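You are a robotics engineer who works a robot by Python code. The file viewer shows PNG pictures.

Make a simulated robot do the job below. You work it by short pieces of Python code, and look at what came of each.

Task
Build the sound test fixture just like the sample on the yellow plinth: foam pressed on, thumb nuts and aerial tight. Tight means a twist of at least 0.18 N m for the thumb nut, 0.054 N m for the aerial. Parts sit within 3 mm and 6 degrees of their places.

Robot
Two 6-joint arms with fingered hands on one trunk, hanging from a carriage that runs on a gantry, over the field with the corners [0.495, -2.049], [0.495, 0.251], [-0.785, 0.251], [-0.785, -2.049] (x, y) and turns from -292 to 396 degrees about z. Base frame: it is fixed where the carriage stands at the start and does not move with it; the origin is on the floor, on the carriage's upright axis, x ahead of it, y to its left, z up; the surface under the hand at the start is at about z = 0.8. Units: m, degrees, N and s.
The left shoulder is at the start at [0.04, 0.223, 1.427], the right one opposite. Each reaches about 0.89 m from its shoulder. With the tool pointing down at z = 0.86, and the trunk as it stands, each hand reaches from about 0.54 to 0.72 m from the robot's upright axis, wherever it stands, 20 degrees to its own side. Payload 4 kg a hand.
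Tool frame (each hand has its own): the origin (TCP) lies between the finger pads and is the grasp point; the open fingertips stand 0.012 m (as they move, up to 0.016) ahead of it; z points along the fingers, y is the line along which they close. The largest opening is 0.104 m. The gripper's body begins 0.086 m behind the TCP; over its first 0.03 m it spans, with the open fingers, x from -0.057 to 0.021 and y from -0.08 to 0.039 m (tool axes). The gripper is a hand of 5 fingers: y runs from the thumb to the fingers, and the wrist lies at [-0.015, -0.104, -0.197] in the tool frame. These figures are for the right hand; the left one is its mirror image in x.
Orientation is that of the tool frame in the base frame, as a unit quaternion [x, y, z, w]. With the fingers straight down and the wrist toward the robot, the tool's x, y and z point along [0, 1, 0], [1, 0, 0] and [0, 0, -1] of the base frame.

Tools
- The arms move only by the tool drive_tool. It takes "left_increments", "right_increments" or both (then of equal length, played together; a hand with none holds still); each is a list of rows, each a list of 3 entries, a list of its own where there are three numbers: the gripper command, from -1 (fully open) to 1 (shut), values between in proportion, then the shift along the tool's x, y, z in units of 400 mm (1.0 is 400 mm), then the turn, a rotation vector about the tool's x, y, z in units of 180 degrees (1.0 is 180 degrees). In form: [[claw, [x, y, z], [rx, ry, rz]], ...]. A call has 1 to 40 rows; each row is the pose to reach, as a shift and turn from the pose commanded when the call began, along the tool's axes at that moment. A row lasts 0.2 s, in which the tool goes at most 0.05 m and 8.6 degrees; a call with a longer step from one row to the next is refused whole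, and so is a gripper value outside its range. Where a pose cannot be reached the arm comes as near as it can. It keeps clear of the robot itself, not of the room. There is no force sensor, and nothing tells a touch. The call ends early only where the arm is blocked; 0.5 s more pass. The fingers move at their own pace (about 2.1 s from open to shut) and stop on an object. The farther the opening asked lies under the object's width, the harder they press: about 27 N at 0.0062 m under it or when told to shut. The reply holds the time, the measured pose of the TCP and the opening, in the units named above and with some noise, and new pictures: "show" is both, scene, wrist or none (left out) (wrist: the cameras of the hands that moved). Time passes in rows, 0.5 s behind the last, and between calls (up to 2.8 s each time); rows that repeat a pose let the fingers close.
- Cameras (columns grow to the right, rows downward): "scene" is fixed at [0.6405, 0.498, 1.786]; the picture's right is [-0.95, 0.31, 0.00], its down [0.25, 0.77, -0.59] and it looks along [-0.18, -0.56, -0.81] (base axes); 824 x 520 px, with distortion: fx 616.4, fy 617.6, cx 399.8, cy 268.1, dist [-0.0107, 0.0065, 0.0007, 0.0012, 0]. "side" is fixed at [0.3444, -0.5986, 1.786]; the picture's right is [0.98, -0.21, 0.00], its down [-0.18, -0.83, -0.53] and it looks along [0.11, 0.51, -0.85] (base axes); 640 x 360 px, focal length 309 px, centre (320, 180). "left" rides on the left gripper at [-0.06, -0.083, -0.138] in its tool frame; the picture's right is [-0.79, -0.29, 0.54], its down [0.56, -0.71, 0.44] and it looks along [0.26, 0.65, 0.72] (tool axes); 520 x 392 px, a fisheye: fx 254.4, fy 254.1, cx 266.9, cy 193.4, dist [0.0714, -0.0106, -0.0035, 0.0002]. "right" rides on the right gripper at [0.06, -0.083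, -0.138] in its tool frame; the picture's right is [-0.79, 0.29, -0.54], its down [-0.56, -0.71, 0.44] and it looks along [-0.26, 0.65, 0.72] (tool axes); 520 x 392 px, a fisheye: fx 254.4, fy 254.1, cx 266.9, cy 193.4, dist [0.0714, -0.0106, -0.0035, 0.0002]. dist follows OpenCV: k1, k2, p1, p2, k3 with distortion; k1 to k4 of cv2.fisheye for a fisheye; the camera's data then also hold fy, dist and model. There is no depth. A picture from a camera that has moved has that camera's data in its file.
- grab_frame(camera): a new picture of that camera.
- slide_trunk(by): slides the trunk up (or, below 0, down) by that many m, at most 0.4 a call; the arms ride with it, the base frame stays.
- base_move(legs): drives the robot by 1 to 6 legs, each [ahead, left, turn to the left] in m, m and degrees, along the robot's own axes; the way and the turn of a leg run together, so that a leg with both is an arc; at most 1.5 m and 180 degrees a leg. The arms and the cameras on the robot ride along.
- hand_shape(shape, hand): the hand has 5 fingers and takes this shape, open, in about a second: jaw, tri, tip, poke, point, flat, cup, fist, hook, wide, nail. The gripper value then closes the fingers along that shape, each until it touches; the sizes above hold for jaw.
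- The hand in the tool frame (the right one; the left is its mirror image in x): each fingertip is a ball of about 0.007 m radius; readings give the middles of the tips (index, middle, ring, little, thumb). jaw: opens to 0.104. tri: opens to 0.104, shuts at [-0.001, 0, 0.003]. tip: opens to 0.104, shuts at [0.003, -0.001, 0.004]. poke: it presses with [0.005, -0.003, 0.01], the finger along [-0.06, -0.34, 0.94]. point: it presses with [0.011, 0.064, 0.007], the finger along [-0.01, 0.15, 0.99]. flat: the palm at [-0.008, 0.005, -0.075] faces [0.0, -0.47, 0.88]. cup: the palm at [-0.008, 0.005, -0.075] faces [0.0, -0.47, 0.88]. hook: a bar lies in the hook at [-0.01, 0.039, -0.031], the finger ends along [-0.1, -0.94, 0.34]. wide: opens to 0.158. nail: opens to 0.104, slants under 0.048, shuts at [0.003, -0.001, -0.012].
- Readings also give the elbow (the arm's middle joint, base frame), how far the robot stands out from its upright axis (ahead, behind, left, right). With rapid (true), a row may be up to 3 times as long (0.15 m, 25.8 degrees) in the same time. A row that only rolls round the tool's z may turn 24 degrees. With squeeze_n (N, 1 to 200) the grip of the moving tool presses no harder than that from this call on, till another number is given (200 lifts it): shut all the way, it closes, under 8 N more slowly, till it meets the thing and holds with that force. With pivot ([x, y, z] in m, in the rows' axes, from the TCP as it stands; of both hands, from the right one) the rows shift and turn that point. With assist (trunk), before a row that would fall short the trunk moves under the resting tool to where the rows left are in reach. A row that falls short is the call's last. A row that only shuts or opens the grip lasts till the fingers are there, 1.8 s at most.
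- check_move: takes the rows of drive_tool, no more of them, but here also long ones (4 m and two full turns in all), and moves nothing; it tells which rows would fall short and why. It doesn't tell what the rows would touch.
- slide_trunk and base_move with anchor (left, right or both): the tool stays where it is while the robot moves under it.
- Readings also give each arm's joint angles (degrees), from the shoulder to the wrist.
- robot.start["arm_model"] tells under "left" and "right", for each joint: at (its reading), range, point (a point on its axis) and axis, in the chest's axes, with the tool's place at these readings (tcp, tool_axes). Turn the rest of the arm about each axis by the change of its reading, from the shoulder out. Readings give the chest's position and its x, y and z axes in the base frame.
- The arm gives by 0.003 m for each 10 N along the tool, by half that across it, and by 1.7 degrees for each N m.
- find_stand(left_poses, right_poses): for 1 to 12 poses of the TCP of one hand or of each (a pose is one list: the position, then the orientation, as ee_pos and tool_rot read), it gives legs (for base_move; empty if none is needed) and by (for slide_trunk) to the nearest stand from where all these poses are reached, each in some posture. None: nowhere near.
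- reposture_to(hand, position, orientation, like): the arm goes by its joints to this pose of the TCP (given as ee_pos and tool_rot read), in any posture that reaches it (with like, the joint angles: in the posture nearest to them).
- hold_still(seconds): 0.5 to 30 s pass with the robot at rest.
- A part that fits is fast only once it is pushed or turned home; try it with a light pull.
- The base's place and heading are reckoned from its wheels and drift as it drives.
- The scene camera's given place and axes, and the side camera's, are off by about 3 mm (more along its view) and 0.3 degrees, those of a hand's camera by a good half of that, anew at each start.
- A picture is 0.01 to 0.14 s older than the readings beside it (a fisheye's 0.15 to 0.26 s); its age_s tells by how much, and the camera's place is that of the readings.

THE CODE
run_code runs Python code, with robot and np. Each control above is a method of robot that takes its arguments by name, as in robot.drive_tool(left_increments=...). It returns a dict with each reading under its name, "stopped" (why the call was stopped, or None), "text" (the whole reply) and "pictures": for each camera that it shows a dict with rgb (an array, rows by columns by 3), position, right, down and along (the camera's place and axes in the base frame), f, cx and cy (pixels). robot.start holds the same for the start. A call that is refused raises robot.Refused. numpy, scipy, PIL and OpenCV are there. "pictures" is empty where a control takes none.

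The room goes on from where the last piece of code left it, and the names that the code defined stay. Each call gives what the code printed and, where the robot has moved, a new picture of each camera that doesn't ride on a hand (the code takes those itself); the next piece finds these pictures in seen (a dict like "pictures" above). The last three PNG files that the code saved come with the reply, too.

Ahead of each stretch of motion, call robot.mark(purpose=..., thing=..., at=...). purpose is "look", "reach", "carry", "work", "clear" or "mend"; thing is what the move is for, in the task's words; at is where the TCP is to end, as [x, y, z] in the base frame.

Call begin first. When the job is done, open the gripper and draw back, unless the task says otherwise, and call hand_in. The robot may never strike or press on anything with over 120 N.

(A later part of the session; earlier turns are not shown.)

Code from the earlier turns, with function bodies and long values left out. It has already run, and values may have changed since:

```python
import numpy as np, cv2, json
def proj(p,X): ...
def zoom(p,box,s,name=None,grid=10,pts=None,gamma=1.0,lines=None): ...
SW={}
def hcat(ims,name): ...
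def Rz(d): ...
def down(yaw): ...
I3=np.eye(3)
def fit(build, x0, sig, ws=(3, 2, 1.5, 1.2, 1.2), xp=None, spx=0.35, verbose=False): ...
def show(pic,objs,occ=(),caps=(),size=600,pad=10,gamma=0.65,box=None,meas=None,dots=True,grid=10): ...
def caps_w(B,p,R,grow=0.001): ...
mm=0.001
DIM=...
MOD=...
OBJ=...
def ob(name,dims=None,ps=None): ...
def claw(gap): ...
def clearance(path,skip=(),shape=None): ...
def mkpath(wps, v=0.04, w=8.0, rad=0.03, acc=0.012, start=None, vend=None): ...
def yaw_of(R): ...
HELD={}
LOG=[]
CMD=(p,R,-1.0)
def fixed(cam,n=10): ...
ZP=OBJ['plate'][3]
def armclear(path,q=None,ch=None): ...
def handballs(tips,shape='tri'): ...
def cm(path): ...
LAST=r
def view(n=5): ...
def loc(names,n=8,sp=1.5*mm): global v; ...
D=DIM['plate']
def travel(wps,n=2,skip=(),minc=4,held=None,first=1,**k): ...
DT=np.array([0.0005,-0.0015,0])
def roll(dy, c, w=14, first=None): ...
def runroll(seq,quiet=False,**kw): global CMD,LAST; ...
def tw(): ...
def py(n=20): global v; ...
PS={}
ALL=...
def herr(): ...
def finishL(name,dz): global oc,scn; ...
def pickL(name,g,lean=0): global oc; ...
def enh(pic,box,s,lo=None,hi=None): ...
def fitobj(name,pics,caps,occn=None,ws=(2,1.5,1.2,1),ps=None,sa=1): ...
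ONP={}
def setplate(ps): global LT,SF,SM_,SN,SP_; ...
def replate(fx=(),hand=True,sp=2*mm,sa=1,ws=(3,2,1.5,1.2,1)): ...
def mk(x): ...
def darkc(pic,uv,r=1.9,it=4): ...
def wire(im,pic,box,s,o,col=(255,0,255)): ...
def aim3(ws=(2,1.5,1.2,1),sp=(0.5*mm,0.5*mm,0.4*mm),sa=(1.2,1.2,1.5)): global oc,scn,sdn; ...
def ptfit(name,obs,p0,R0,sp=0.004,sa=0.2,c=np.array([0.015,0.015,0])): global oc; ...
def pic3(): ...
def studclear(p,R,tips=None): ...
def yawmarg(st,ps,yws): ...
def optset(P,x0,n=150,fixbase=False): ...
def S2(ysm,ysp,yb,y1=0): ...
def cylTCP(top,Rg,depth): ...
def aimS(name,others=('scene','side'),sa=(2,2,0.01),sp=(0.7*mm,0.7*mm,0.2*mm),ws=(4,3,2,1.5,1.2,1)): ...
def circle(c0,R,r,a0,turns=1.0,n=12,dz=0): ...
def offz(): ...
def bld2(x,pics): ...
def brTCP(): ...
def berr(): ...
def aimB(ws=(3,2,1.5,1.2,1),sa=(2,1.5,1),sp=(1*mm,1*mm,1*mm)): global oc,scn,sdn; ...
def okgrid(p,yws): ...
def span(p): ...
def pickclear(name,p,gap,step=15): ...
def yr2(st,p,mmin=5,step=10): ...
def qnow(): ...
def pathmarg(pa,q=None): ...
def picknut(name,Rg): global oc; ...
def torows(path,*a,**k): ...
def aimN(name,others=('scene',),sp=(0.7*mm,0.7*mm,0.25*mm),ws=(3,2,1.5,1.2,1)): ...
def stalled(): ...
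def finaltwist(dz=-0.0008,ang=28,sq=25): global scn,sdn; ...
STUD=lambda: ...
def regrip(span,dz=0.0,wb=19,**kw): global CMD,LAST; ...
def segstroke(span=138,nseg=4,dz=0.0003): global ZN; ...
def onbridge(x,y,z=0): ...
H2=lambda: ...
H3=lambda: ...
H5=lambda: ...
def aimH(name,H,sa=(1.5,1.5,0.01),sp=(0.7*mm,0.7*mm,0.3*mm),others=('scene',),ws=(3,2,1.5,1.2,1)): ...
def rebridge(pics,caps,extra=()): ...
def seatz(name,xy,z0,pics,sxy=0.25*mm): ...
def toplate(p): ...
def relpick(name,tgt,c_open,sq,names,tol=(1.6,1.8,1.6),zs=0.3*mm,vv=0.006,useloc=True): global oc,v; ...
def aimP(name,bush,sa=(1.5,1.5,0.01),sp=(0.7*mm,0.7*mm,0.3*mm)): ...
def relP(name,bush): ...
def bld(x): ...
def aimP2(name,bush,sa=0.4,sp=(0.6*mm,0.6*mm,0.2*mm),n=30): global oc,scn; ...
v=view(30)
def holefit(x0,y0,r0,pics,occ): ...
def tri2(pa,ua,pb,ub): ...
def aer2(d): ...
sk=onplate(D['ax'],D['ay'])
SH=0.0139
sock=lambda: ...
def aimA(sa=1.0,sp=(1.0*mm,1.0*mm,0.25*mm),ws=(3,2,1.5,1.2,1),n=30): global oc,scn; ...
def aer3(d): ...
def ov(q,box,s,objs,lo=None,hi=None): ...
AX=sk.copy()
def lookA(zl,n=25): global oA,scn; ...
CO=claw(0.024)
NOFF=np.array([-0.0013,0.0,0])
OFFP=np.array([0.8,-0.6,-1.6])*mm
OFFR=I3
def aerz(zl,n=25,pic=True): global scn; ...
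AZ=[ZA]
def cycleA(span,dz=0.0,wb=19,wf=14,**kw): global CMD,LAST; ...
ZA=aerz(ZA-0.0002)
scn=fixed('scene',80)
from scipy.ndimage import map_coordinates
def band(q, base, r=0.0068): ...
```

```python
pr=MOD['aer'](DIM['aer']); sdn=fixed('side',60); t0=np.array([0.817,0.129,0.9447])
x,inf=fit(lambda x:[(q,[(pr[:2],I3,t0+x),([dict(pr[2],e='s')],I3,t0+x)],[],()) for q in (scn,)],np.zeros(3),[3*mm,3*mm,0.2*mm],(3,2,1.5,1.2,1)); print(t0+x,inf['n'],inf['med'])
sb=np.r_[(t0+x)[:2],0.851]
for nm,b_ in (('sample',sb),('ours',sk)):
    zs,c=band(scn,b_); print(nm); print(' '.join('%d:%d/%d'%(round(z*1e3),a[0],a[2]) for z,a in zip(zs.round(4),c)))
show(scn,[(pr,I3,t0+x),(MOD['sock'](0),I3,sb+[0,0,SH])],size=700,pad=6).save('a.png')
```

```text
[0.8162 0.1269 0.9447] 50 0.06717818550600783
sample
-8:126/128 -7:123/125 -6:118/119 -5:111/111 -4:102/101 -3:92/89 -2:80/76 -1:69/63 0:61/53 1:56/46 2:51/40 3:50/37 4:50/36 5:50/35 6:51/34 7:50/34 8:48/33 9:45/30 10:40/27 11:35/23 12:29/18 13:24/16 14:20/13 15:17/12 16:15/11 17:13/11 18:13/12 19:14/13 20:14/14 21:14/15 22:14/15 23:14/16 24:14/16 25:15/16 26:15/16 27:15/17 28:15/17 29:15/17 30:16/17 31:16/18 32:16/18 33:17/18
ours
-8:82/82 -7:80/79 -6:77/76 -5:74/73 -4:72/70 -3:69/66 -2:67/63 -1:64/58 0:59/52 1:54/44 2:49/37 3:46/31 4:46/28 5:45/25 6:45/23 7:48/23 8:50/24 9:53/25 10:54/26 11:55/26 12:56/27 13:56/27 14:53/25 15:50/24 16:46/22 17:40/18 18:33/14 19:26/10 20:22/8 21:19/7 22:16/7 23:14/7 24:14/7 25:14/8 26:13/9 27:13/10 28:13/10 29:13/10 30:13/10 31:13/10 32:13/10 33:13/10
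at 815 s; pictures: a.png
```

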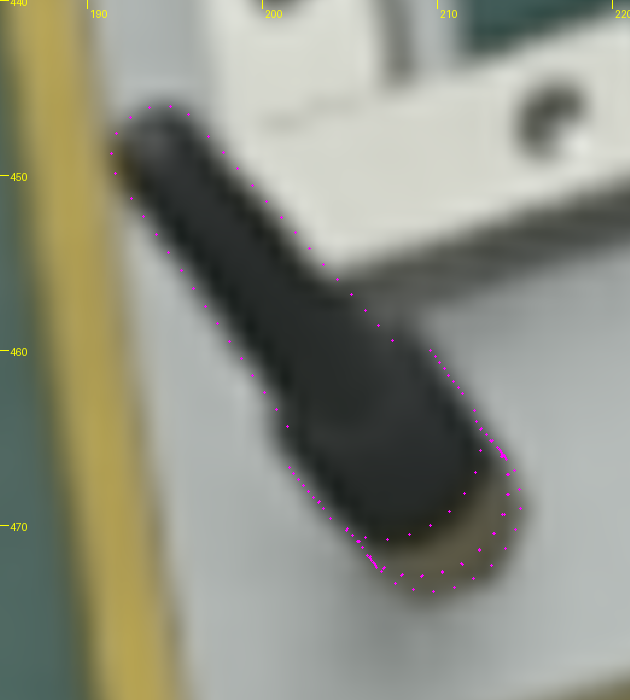

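```python
for i in range(3):
    cycleA(196,0.0003); ZA=aerz(ZA-0.0004); AZ.append(ZA)
print((np.array(AZ)*1e3).round(2))
```

```text
t 823.6 pos [ 0.4735 -0.075   0.8603] yaw -15.1 | off mm [-0.  -1.2  1. ] deg [-0.23  0.11 -0.11] gap 23.6 tips [[7.3, 19.1, 3.6], [-9.3, 19.8, 4.3], [0.1, -19.8, 2.8]] 
low end over plate: hand (np.float64(5.96), np.float64(0.3), 39) scene (np.float64(6.31), np.float64(0.48), 70) | axis [-1.3  0.9] TCP 29.7 lag -0.24 tw -1.1
t 832.5 pos [ 0.4739 -0.0746  0.8603] yaw -15.0 | off mm [ 0.4 -0.8  1.3] deg [-0.12  0.34  0.05] gap 23.7 tips [[7.3, 20.3, 4.9], [-10.0, 20.3, 3.8], [0.1, -19.8, 2.8]] 
low end over plate: hand (np.float64(5.57), np.float64(0.3), 38) scene (np.float64(5.81), np.float64(0.48), 75) | axis [-1.7  0.7] TCP 29.6 lag -0.14 tw -1.5
t 841.4 pos [ 0.4729 -0.0749  0.8589] yaw -15.3 | off mm [-0.6 -1.1  0.2] deg [-0.12  0.34 -0.27] gap 23.9 tips [[7.3, 20.3, 4.9], [-10.3, 19.0, 4.1], [0.1, -19.8, 2.8]] 
low end over plate: hand (np.float64(4.76), np.float64(0.3), 40) scene (np.float64(5.04), np.float64(0.5), 69) | axis [-0.7  1.4] TCP 28.4 lag -0.32 tw -1.6
[6.85 6.39 5.96 5.57 4.76]
at 841 s; pictures: scene, side, a.png
```

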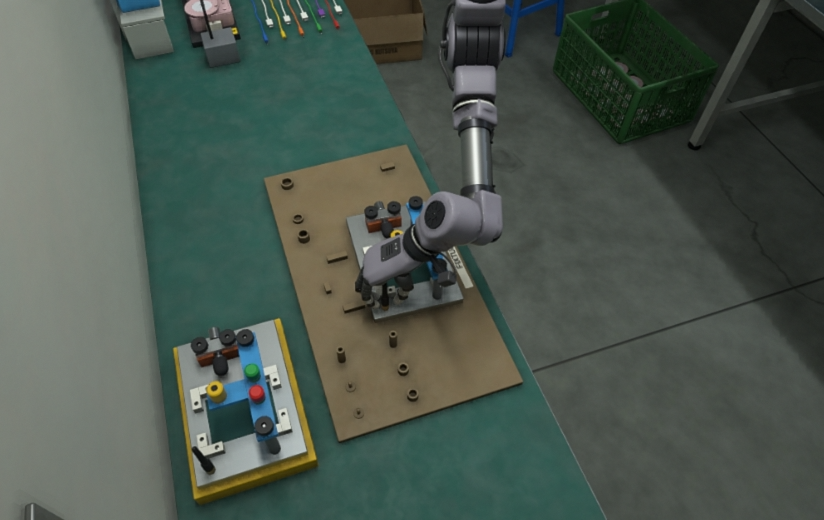

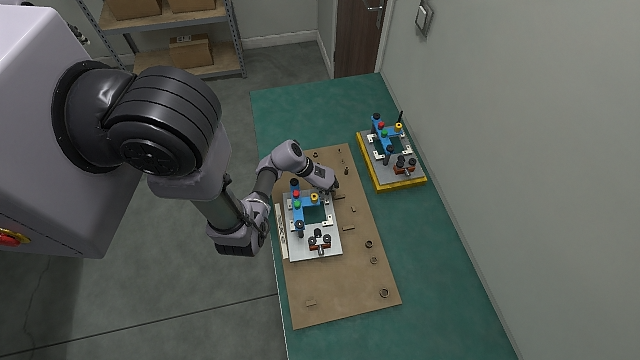

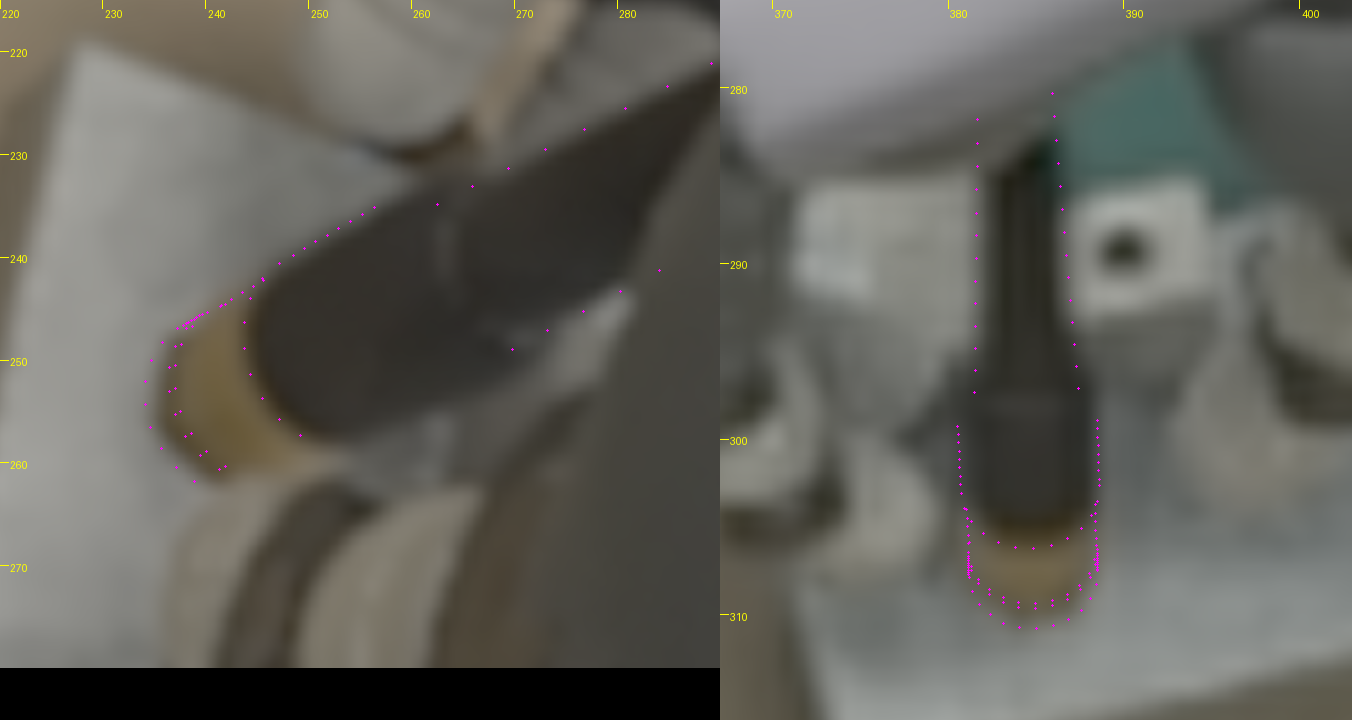

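```python
cycleA(196,0.0); ZA=aerz(ZA-0.0005); AZ.append(ZA)
scn=fixed('scene',60); zs,c=band(scn,sk); print(' '.join('%d:%d/%d'%(round(z*1e3),a[0],a[2]) for z,a in zip(zs.round(4),c)))
ps=replate((scn,fixed('side',30)),hand=False,ws=(4,3,2,1.5,1.2,1))
```

```text
t 850.4 pos [ 0.4725 -0.0757  0.8596] yaw -14.8 | off mm [-1.  -1.9  0.9] deg [-0.14  0.18  0.21] gap 23.2 tips [[7.4, 18.9, 3.5], [-10.3, 19.0, 4.1], [0.1, -19.8, 2.8]] 
low end over plate: hand (np.float64(4.42), np.float64(0.31), 35) scene (np.float64(4.2), np.float64(0.51), 73) | axis [-0.8  0.4] TCP 28.9 lag 0.07 tw -1.6
-8:86/86 -7:83/83 -6:81/80 -5:78/77 -4:76/74 -3:73/70 -2:70/66 -1:67/62 0:62/54 1:56/47 2:51/39 3:48/33 4:48/31 5:49/29 6:49/27 7:51/27 8:53/27 9:54/27 10:54/27 11:53/26 12:53/26 13:50/25 14:45/21 15:39/18 16:33/14 17:28/11 18:23/9 19:18/7 20:16/6 21:15/7 22:14/8 23:14/9 24:14/9 25:13/10 26:13/10 27:13/10 28:13/10 29:13/10 30:13/11 31:13/11 32:13/11 33:14/11
plate moved [-0.1  -0.02] yaw 0.06 sd [0.05 0.06] 0.036 n 1040 med 0.21
at 850 s; pictures: scene, side, a.png
```

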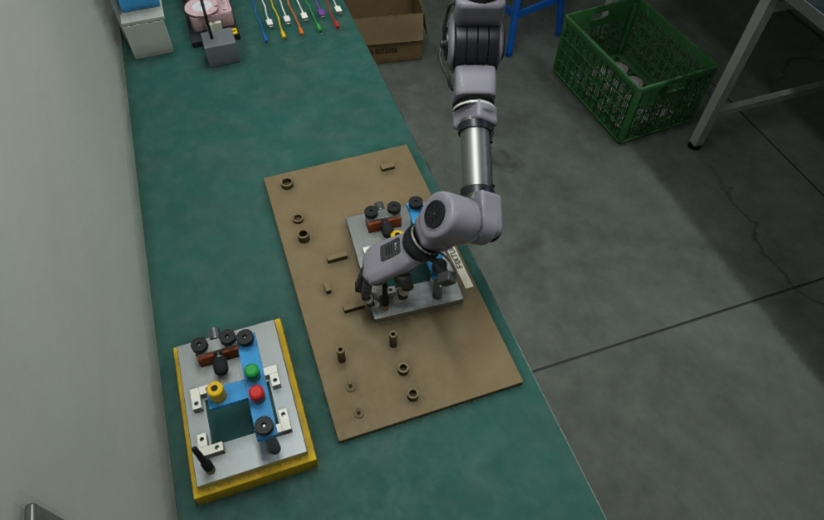

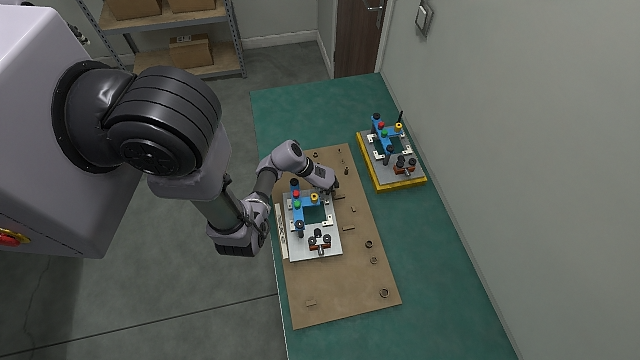

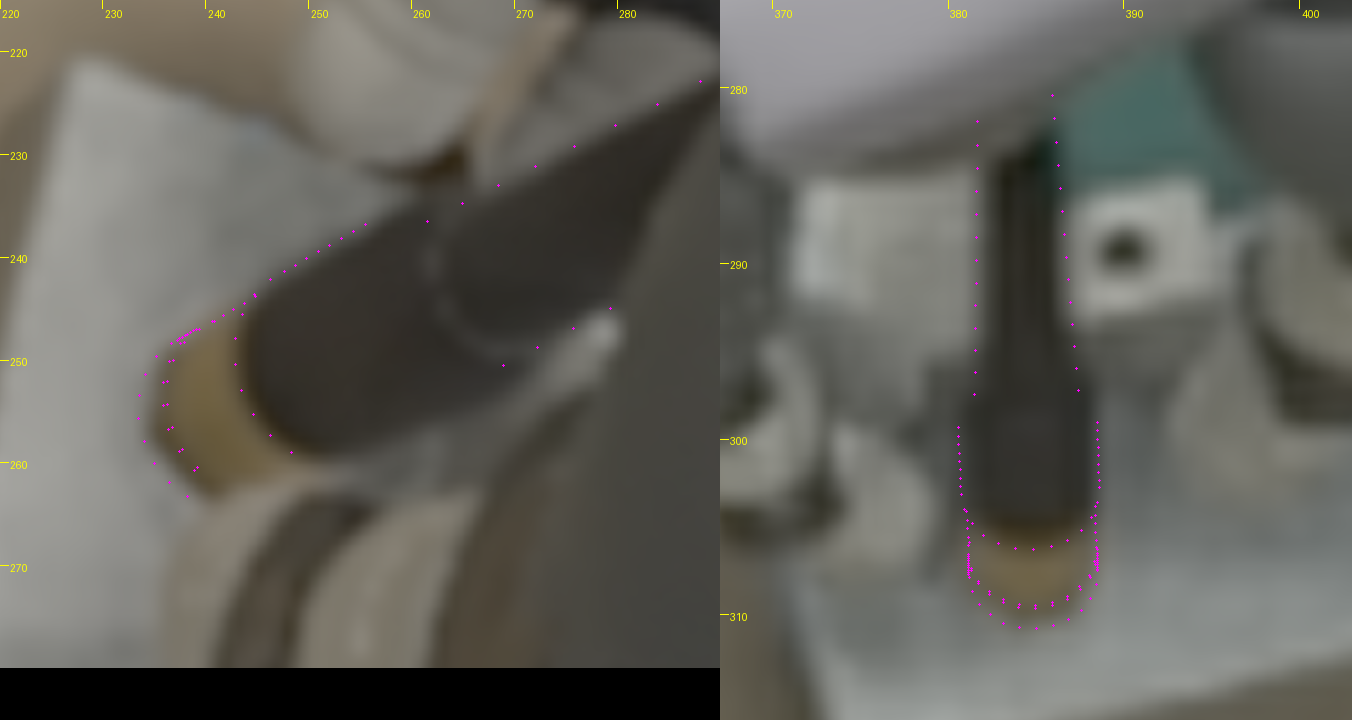

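```python
def stateA():
    import io,contextlib
    with contextlib.redirect_stdout(io.StringIO()):
        o=(OFFP.copy(),OFFR.copy()); loc([k for k in ALL if k!='aer'],10); globals().update(OFFP=o[0],OFFR=o[1])
    a=v['R'].T@(np.r_[AX[:2],v['p'][2]-0.0035]-v['p']); t=np.array(LAST['right_fingertips'])[[0,1,4]]*1e3
    print('yaw %.0f'%yaw_of(CMD[1]),'axis',(a[:2]*1e3).round(1),'TCP %.1f'%((v['p'][2]-ZP)*1e3),'lag %.2f'%((yaw_of(v['R'])-yaw_of(CMD[1])+180)%360-180),'tips',t[:,:2].round(1).tolist(),'tw',tw())
    return a*1e3,t
def swing(span,wb=19,**kw):
    global CMD,LAST
    pv=NOFF-DT; p0,R0,_=CMD
    rows=[[float(CO),[0,0,0],[0,0,float(-y/180)]] for y,c in roll(span,CO,w=wb)]+[[1.0,[0,0,0],[0,0,float(-span/180)]]]
    r=robot.drive_tool(right_increments=rows,pivot=pv.tolist(),**kw); LAST=r
    R1=R0@Rz(-span); CMD=(p0+R0@pv-R1@pv,R1,1); LOG.append((CMD,r))
    if r['stopped']: print(r['text'][:300]); raise RuntimeError('stopped')
def segA(span=196,nseg=5,**kw):
    swing(span,**kw); a0,t0=stateA()
    for k in range(nseg):
        runroll(roll(-span/nseg,1,w=13),quiet=True); a,t=stateA()
        if a[0]<-3.9 or a[0]>1.8 or abs(t[0,1]-t[1,1])>3.8 or abs(tw()+1.2)>3.3 or (t[0,1]+t[1,1])/2-t[2,1]<17.5: print('STALL?'); return True
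    return False
r=segA(); zoom(v,(220,215,290,280),8,gamma=0.55).save('a.png')
```

```text
yaw -179 axis [-1.8 -0.3] TCP 28.8 lag -0.23 tips [[6.3, 10.5], [-10.0, 12.3], [0.3, -11.5]] tw -2.2
yaw 142 axis [-2.2 -0.1] TCP 29.2 lag -0.25 tips [[5.9, 10.1], [-10.2, 11.4], [0.3, -11.5]] tw -2.4
yaw 103 axis [-3.8  1. ] TCP 30.8 lag 0.11 tips [[5.8, 10.1], [-10.2, 11.4], [-0.7, -11.3]] tw -1.5
yaw 63 axis [-2.6  1.2] TCP 30.2 lag -0.07 tips [[5.8, 10.1], [-10.8, 11.5], [-1.1, -10.5]] tw -1.4
yaw 24 axis [-2.9  0.7] TCP 28.9 lag 0.70 tips [[5.8, 8.9], [-9.9, 11.6], [1.2, -10.0]] tw -3.3
yaw -15 axis [-3.6  0.7] TCP 29.8 lag 0.07 tips [[5.8, 8.9], [-9.9, 11.6], [2.2, -8.8]] tw -4.2
at 862 s; pictures: scene, side, a.png
```

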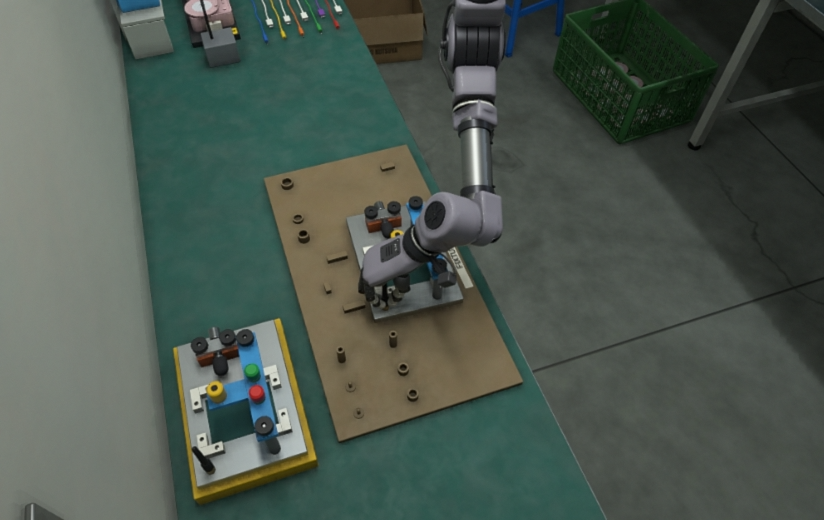

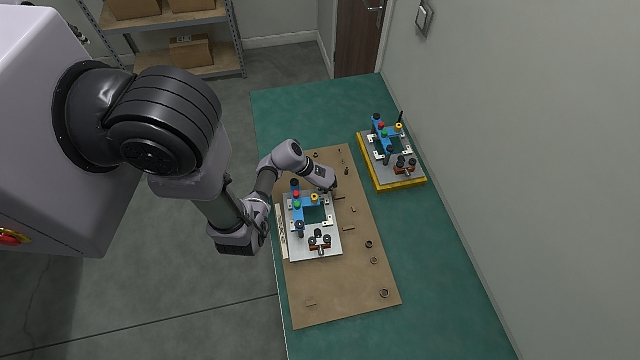

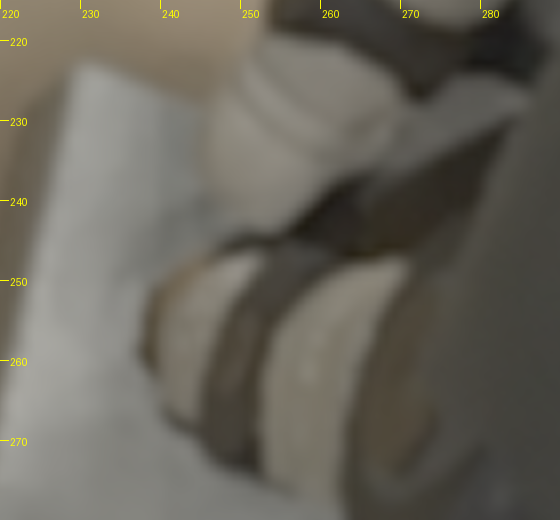

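```python
LMp=[k for k in ALL if k!='aer']
py(30); runroll([(0,CO)]*2,quiet=True); py(30)
ZA=aerz(ZA-0.0003); AZ.append(ZA)
scn=fixed('scene',60); zs,c=band(scn,sk); print(' '.join('%d:%d/%d'%(round(z*1e3),a[0],a[2]) for z,a in zip(zs.round(4),c)))
ps=replate((scn,fixed('side',30)),hand=False,ws=(4,3,2,1.5,1.2,1))
```

```text
lag cam 0.08 enc -0.36 axis [-3.6  0.6] tips [[5.8, 8.9, 3.7], [-9.9, 11.6, 4.9], [2.2, -8.8, 2.7]]
lag cam -0.25 enc -0.15 axis [-1.5  0.8] tips [[7.0, 18.9, 4.2], [-9.7, 19.3, 4.2], [0.0, -19.9, 3.4]]
low end over plate: hand (np.float64(4.08), np.float64(0.32), 33) scene (np.float64(3.81), np.float64(0.51), 69) | axis [-1.5  0.8] TCP 29.6 lag -0.24 tw -1.4
-8:83/83 -7:81/81 -6:79/78 -5:76/75 -4:74/72 -3:71/68 -2:68/64 -1:65/60 0:60/53 1:54/45 2:49/37 3:46/32 4:46/29 5:46/27 6:47/25 7:48/25 8:50/26 9:52/26 10:52/26 11:51/25 12:49/25 13:47/23 14:41/20 15:35/16 16:29/13 17:25/11 18:21/9 19:16/7 20:14/7 21:14/7 22:13/8 23:13/9 24:13/9 25:13/10 26:13/10 27:13/10 28:13/11 29:13/11 30:13/11 31:13/11 32:13/11 33:13/11
plate moved [-0.14 -0.03] yaw 0.06 sd [0.05 0.06] 0.036 n 1033 med 0.21
at 863 s; pictures: scene, side, a.png
```

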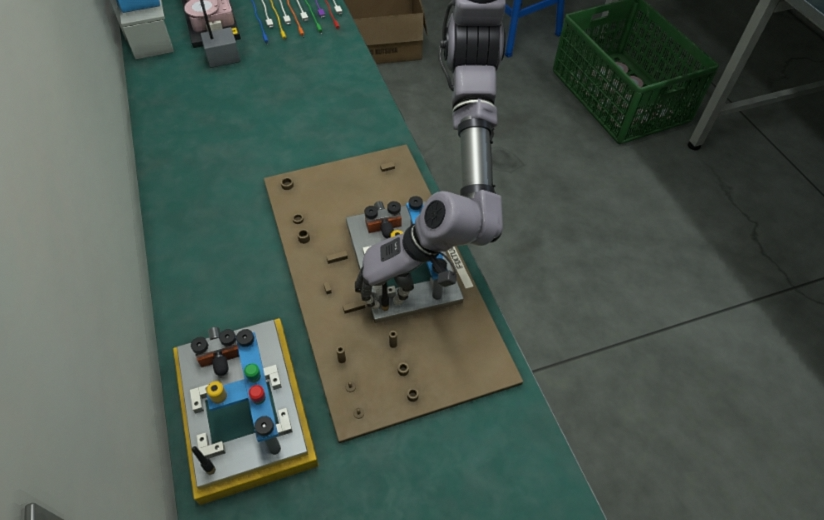

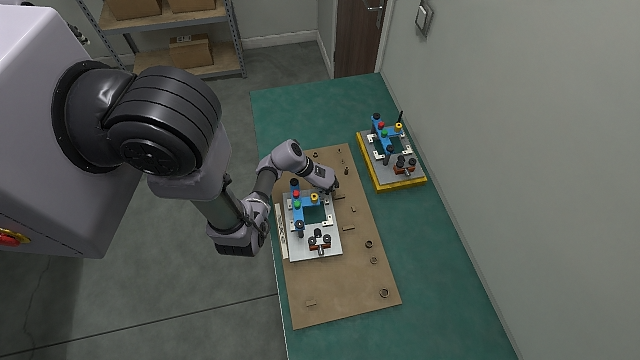

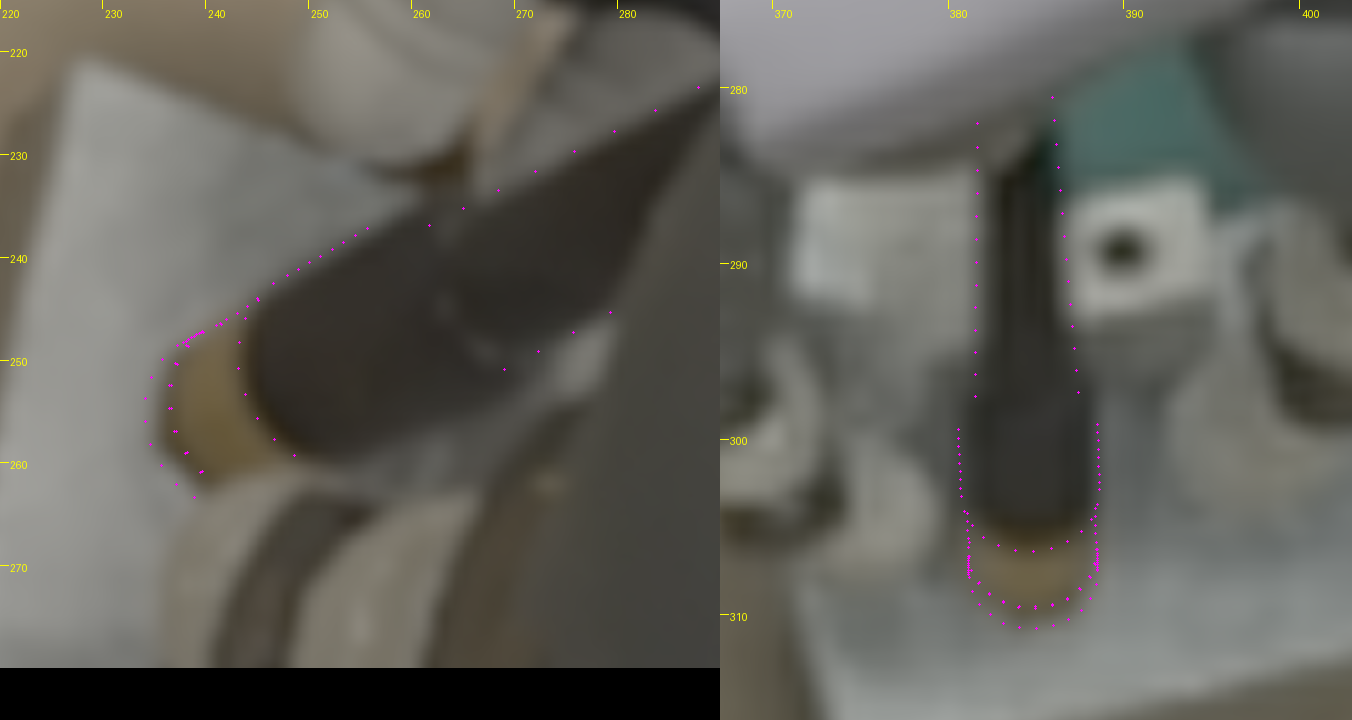

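```python
CMD=(CMD[0],CMD[1],CMD[2])
swing(70,wb=16,squeeze_n=22); runroll([(0,1)],quiet=True); ims=[py(30)]
runroll(roll(-40,1,w=8)+[(-40,1)]*2,quiet=True); ims.append(py(30)); stateA()
hcat(ims,'a.png')
```

```text
lag cam -0.38 enc -0.09 axis [-2.6  0.8] tips [[6.2, 8.5, 3.7], [-10.8, 10.8, 4.4], [-0.3, -9.5, 1.5]]
lag cam -0.09 enc -0.20 axis [-4.5  1. ] tips [[6.4, 5.2, 2.6], [-10.1, 13.4, 4.3], [-3.2, -10.2, 2.4]]
yaw 15 axis [-4.5  1.1] TCP 28.5 lag -0.09 tips [[6.4, 5.2], [-10.1, 13.4], [-3.2, -10.2]] tw 1.4
at 869 s; pictures: scene, side, a.png
```

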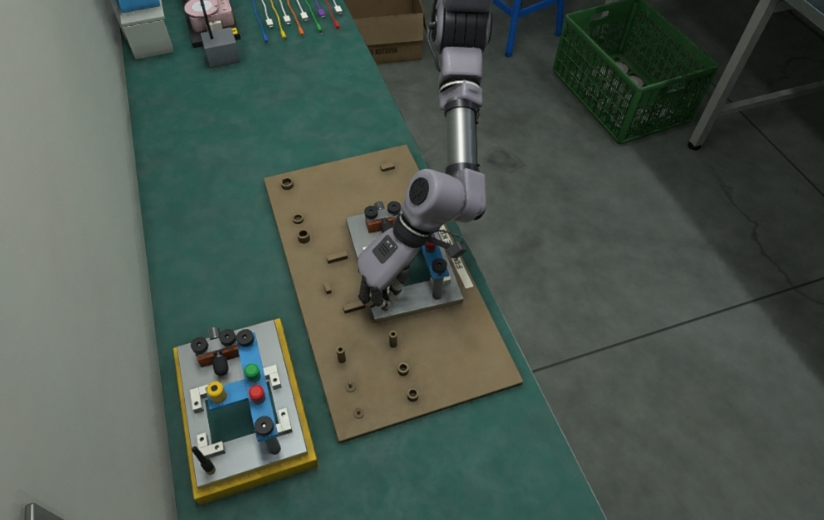

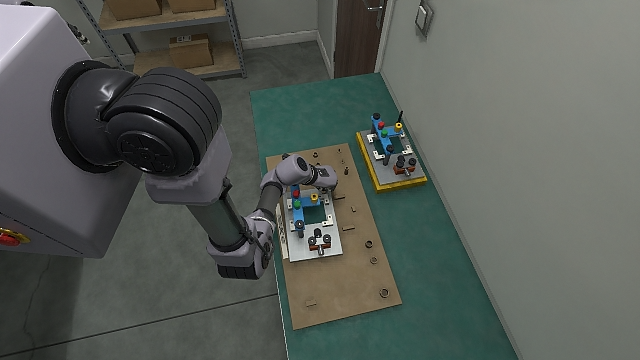

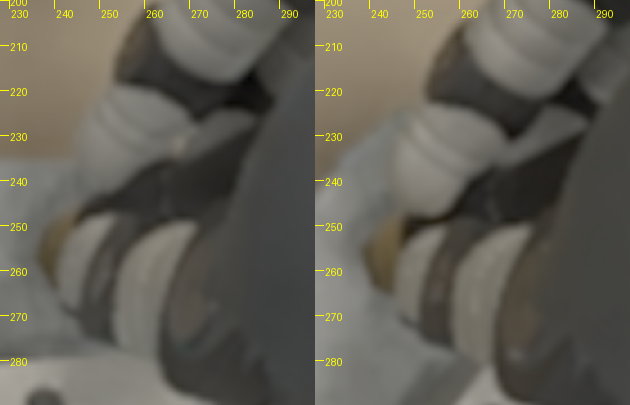

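```python
py(60); runroll([(0,claw(0.028))]*2,quiet=True); py(60)
ZA=aerz(ZA); AZ.append(ZA); ps=replate((fixed('scene',30),fixed('side',30)),hand=False,ws=(4,3,2,1.5,1.2,1))
```

```text
lag cam -0.09 enc -0.20 axis [-4.5  1. ] tips [[6.4, 5.2, 2.6], [-10.1, 13.4, 4.3], [-3.2, -10.2, 2.4]]
lag cam -0.26 enc -0.30 axis [-1.5  0.4] tips [[6.5, 22.4, 4.1], [-10.2, 20.9, 4.1], [-0.9, -22.0, 3.2]]
low end over plate: hand (np.float64(3.06), np.float64(0.31), 38) scene (np.float64(3.37), np.float64(0.55), 66) | axis [-1.5  0.5] TCP 29.4 lag -0.26 tw -1.0
plate moved [-0.06 -0.03] yaw 0.12 sd [0.05 0.07] 0.036 n 980 med 0.21
at 871 s; pictures: scene, side, a.png
```

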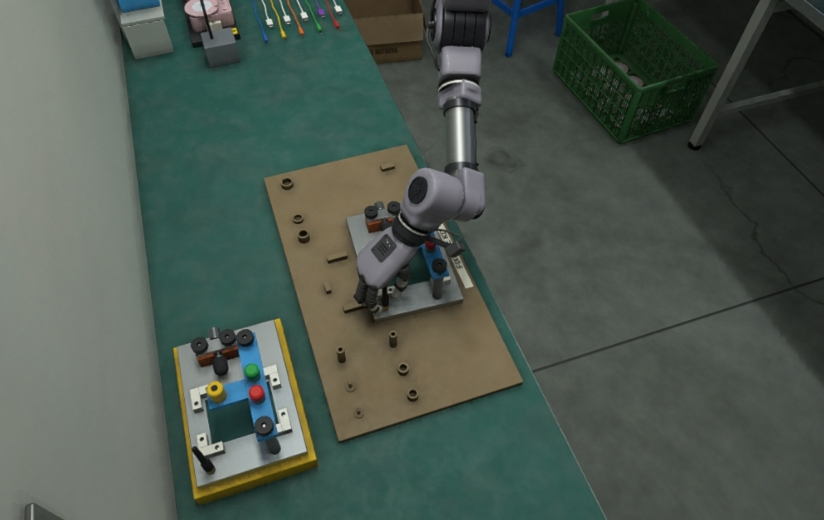

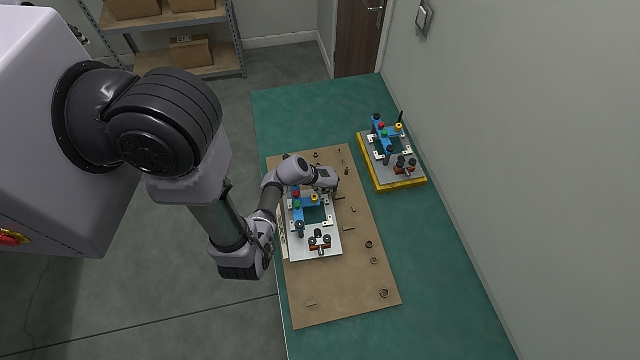

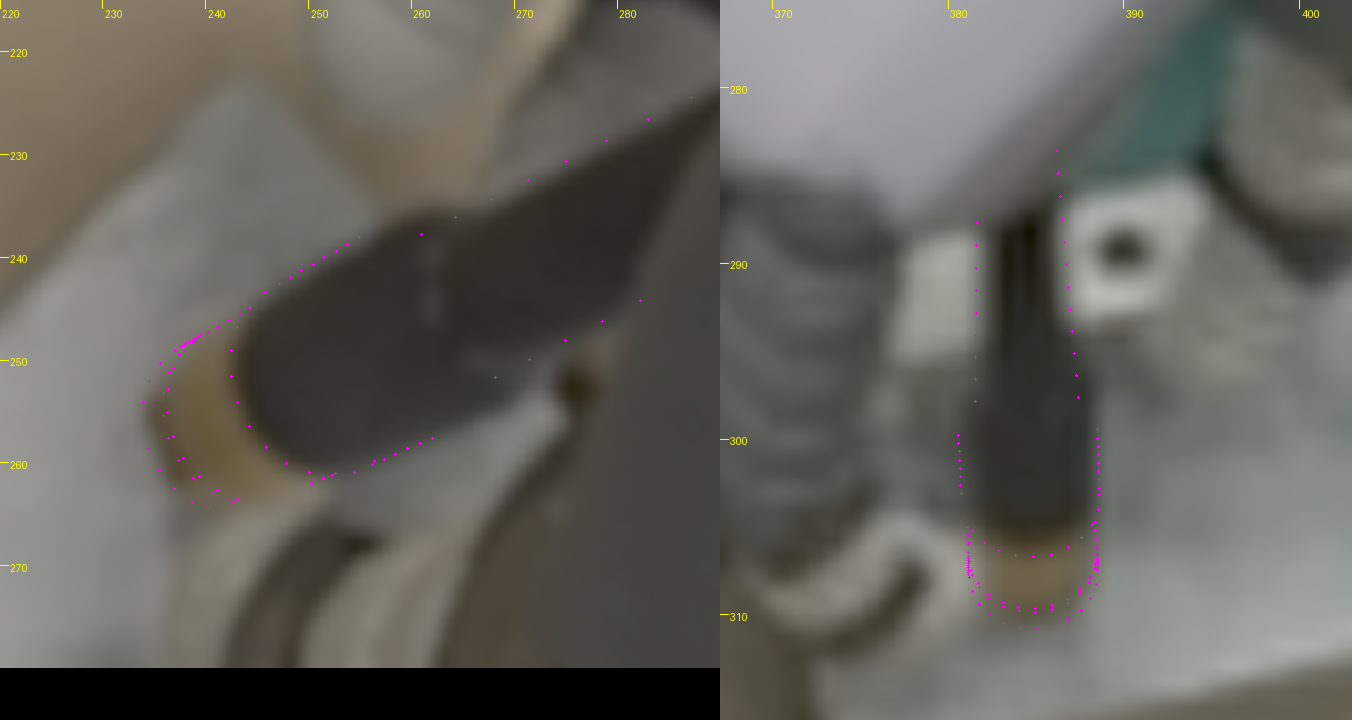

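```python
HELD.pop('aer',None); ONP['aer']=(np.array([D['ax'],D['ay'],0.0937]),0); setplate(OBJ['plate'][1:])
co=claw(0.034); best=None
for end,ye in (((0.58,-0.24,1.04),0),((0.60,-0.22,1.04),10),((0.60,-0.25,1.02),-10)):
    wps=[(CMD[0]+[0,0,0.02],CMD[1],co,0.015),(CMD[0]+[0,0,0.115],CMD[1],co),(np.array(end),down(ye),-1)]
    pa=mkpath(wps,rad=0.02,w=8.3); m=pathmarg(pa); c=clearance([(p-OFFP,R,c_) for p,R,c_ in pa]); print(len(pa),m,c,cm(pa)[:40],armclear(pa)[0])
    if best is None or m[0]>best[0]: best=(m[0],wps,end)
assert best[0]>5
robot.mark(purpose='clear',thing='aerial',at=list(best[2]))
travel(best[1],rad=0.02,w=8.3,first=2,minc=2,n=4)
scn=fixed('scene',80); sdn=fixed('side',80)
hcat([zoom(scn,(335,185,480,330),5.2,gamma=0.75),zoom(scn,(165,310,325,505),4.0,gamma=0.75)],'a.png')
hcat([zoom(sdn,(272,165,352,265),8,gamma=0.75),zoom(sdn,(352,100,432,195),8,gamma=0.75)],'b.png')
```

```text
12 (4.4, 13.4, array([-61.6396,  71.6864, 121.898 ,   1.7332, -69.7455, 133.9474])) {'aer': np.float64(8.6), 'L2': np.float64(16.8), 'plate': np.float64(25.7)} right hand would fall short: row 12 (row 41
12 (-99, 99, array([-60.9885,  74.6036, 117.9194,  -0.2902, -61.3658, 128.6237])) {'aer': np.float64(8.6), 'L2': np.float64(16.7), 'plate': np.float64(25.6)} right hand would fall short: row 12 (row 40
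12 (15.3, 10.7, array([-47.961 ,  55.993 , 116.0047,   3.5912, -75.6637, 121.613 ])) {'aer': np.float64(8.8), 'L2': np.float64(17.1), 'bridge': np.float64(26.0)} every row is in reach 41
rows 16 every row is in reach hand {'aer': 11.8, 'yel': 38.3, 'bridge': 40.8} held None arm 41 step 11.0 q [-48.0, 56.0, 116.0, 4.0, -76.0, 122.0]
t 874.2 pos [ 0.5988 -0.2493  1.022 ] yaw -10.3 | off mm [-1.2  0.7  2. ] deg [ 0.12  0.4  -0.3 ] gap 98.8 tips [[11.2, 58.0, 3.0], [-10.2, 58.7, 2.8], [-0.1, -60.2, 1.1]]
at 874 s; pictures: scene, side, a.png, b.png
```

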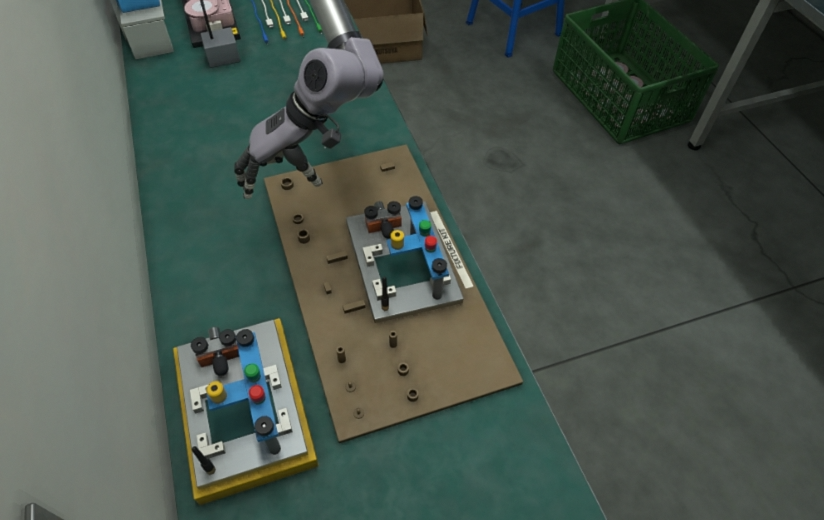

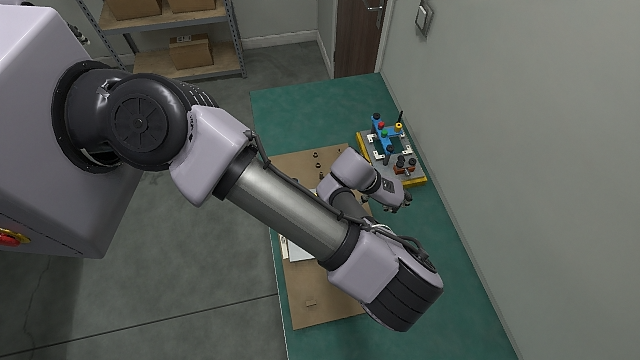

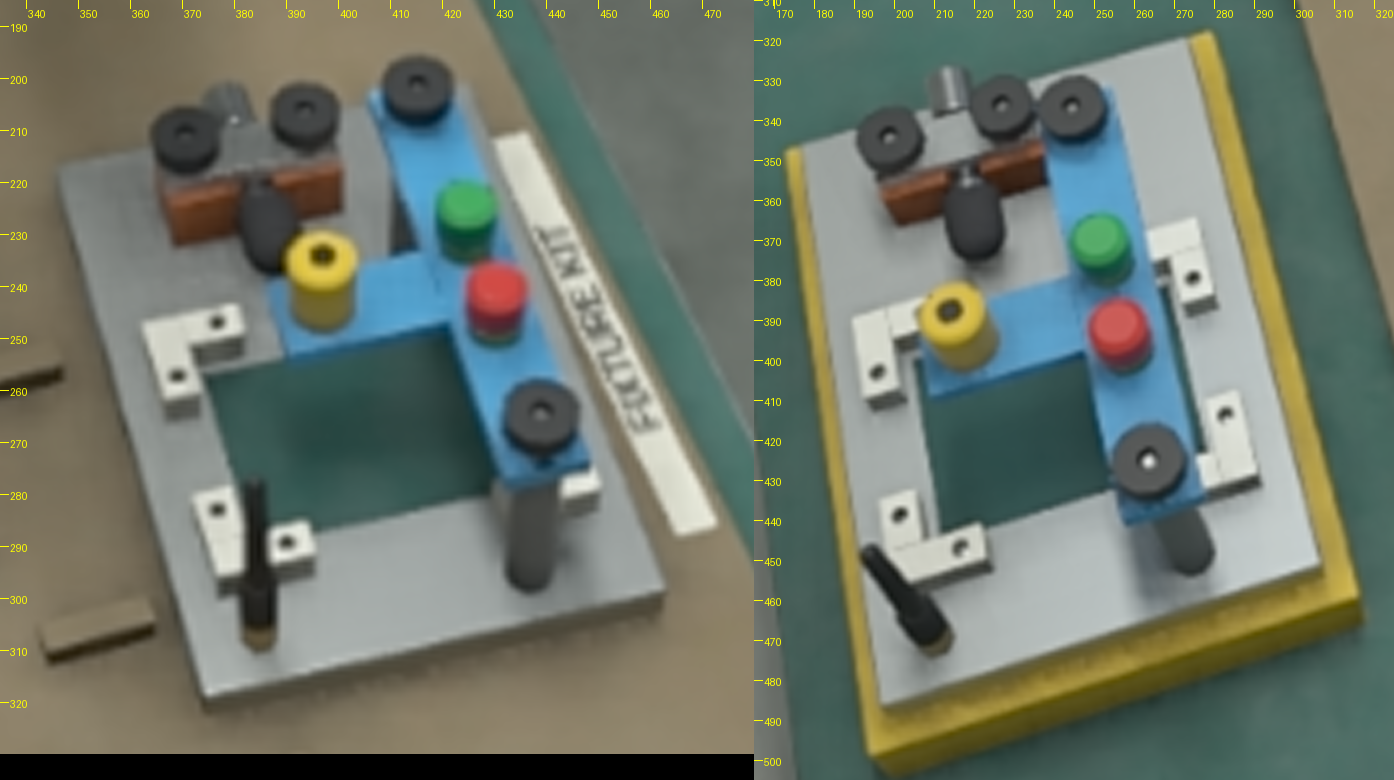

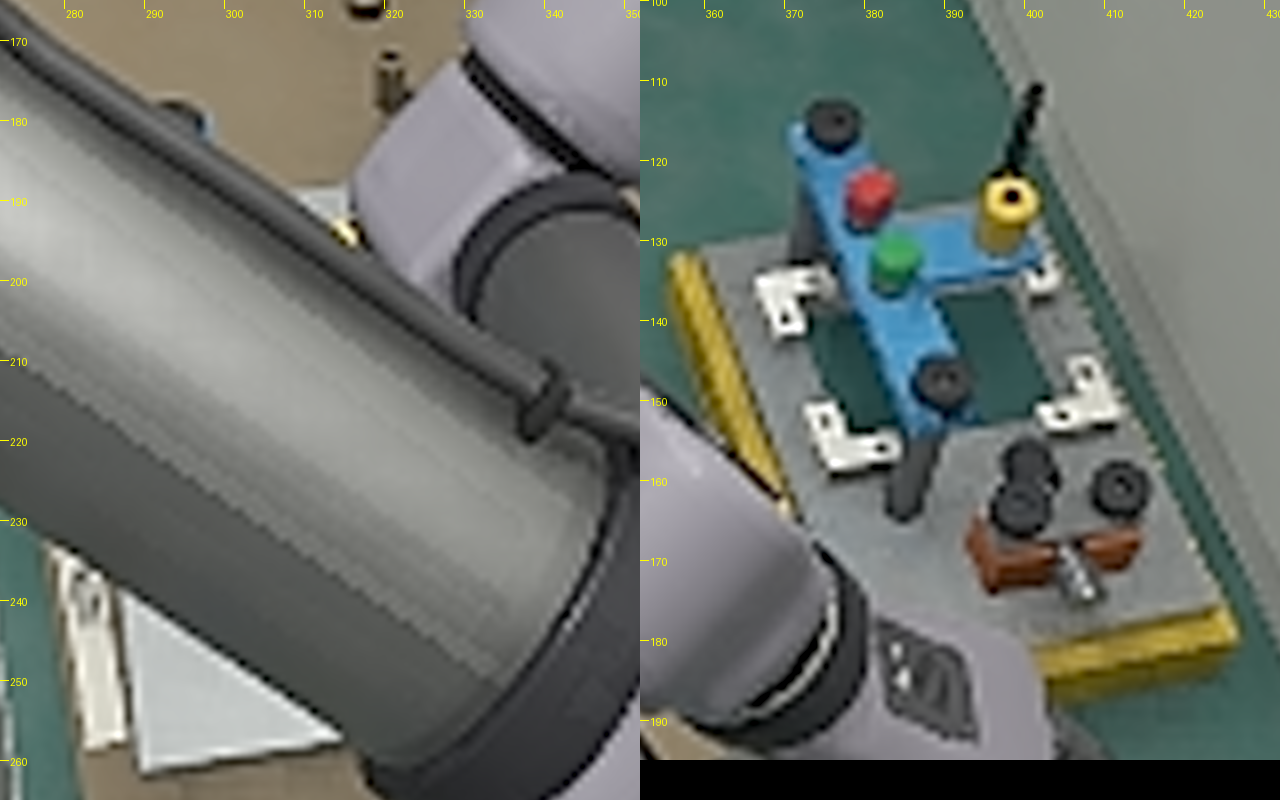

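```python
v=view(20); v['caps']=caps_w(handballs(v['tips']),v['p'],v['R'],0.001)
ps=replate((scn,),hand=False,ws=(4,3,2,1.5,1.2,1)); setplate(ps); print(OBJ['plate'])
for k in ['nut1','nut2','nut3','nut4','green','red','yel','aer']:
    P=np.array(OBJ[k][1:4],float); pr=MOD[OBJ[k][0]](DIM[OBJ[k][0]]); occ=[ob(j) for j in OBJ if j!=k]
    x,inf=fit(lambda x:[(scn,[(pr,I3,P+x)],occ,v['caps'])],np.zeros(3),[0.2*mm,0.2*mm,2*mm],(2,1.5,1.2,1)); print(k,'top over plate %.1f'%((P[2]+x[2]-ZP)*1e3),'+-%.1f'%(inf['sd'][2]*1e3),inf['n'])
print({k:round((p[2]-0.851)*1e3,1) for k,p in SW.items() if k in('nM','nP','nF','nN','g','r','y','aer')})
hcat([show(scn,[ob(k) for k in OBJ],caps=v['caps'],size=900,box=(340,190,470,325)),zoom(scn,(424,252,454,302),14,gamma=0.75)],'a.png')
```

```text
plate moved [-0.19 -0.2 ] yaw -0.02 sd [0.05 0.06] 0.034 n 638 med 0.19
['plate', np.float64(0.4067361159489654), np.float64(-0.1788984617209302), np.float64(0.830691734681855), np.float64(-3.6491213832121328)]
nut1 top over plate 49.2 +-0.3 68
nut2 top over plate 49.3 +-0.3 68
nut3 top over plate 97.3 +-0.4 69
nut4 top over plate 97.3 +-0.3 67
green top over plate 106.7 +-0.4 44
red top over plate 106.0 +-0.4 41
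yel top over plate 111.4 +-0.3 60
aer top over plate 91.6 +-0.5 83
{'nM': np.float64(98.2), 'nP': np.float64(96.7), 'nF': np.float64(49.1), 'nN': np.float64(50.4), 'g': np.float64(105.0), 'r': np.float64(104.9), 'y': np.float64(111.1), 'aer': np.float64(93.7)}
at 874 s; pictures: a.png
```

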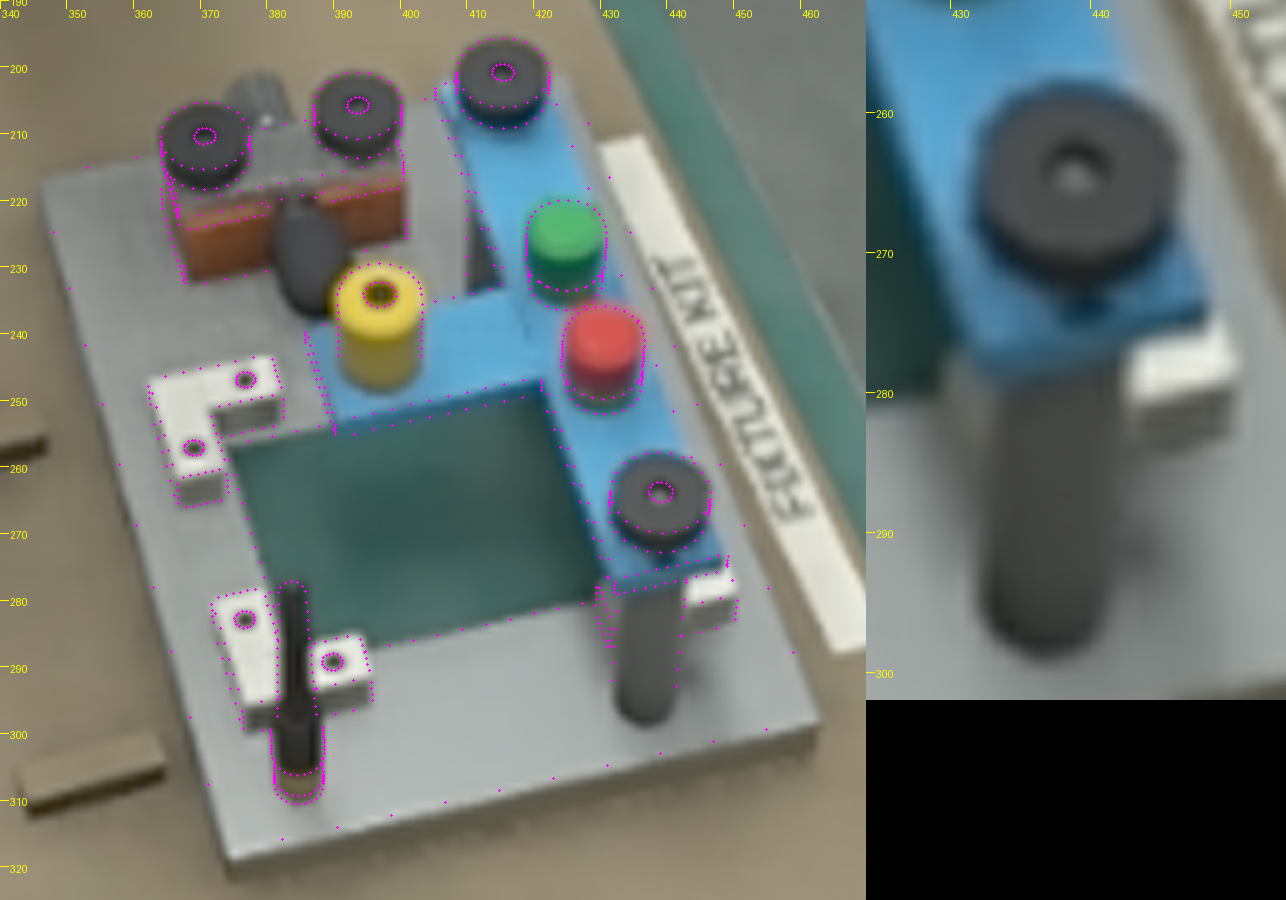

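Request:
hand_in()

```text
Handed in.
```

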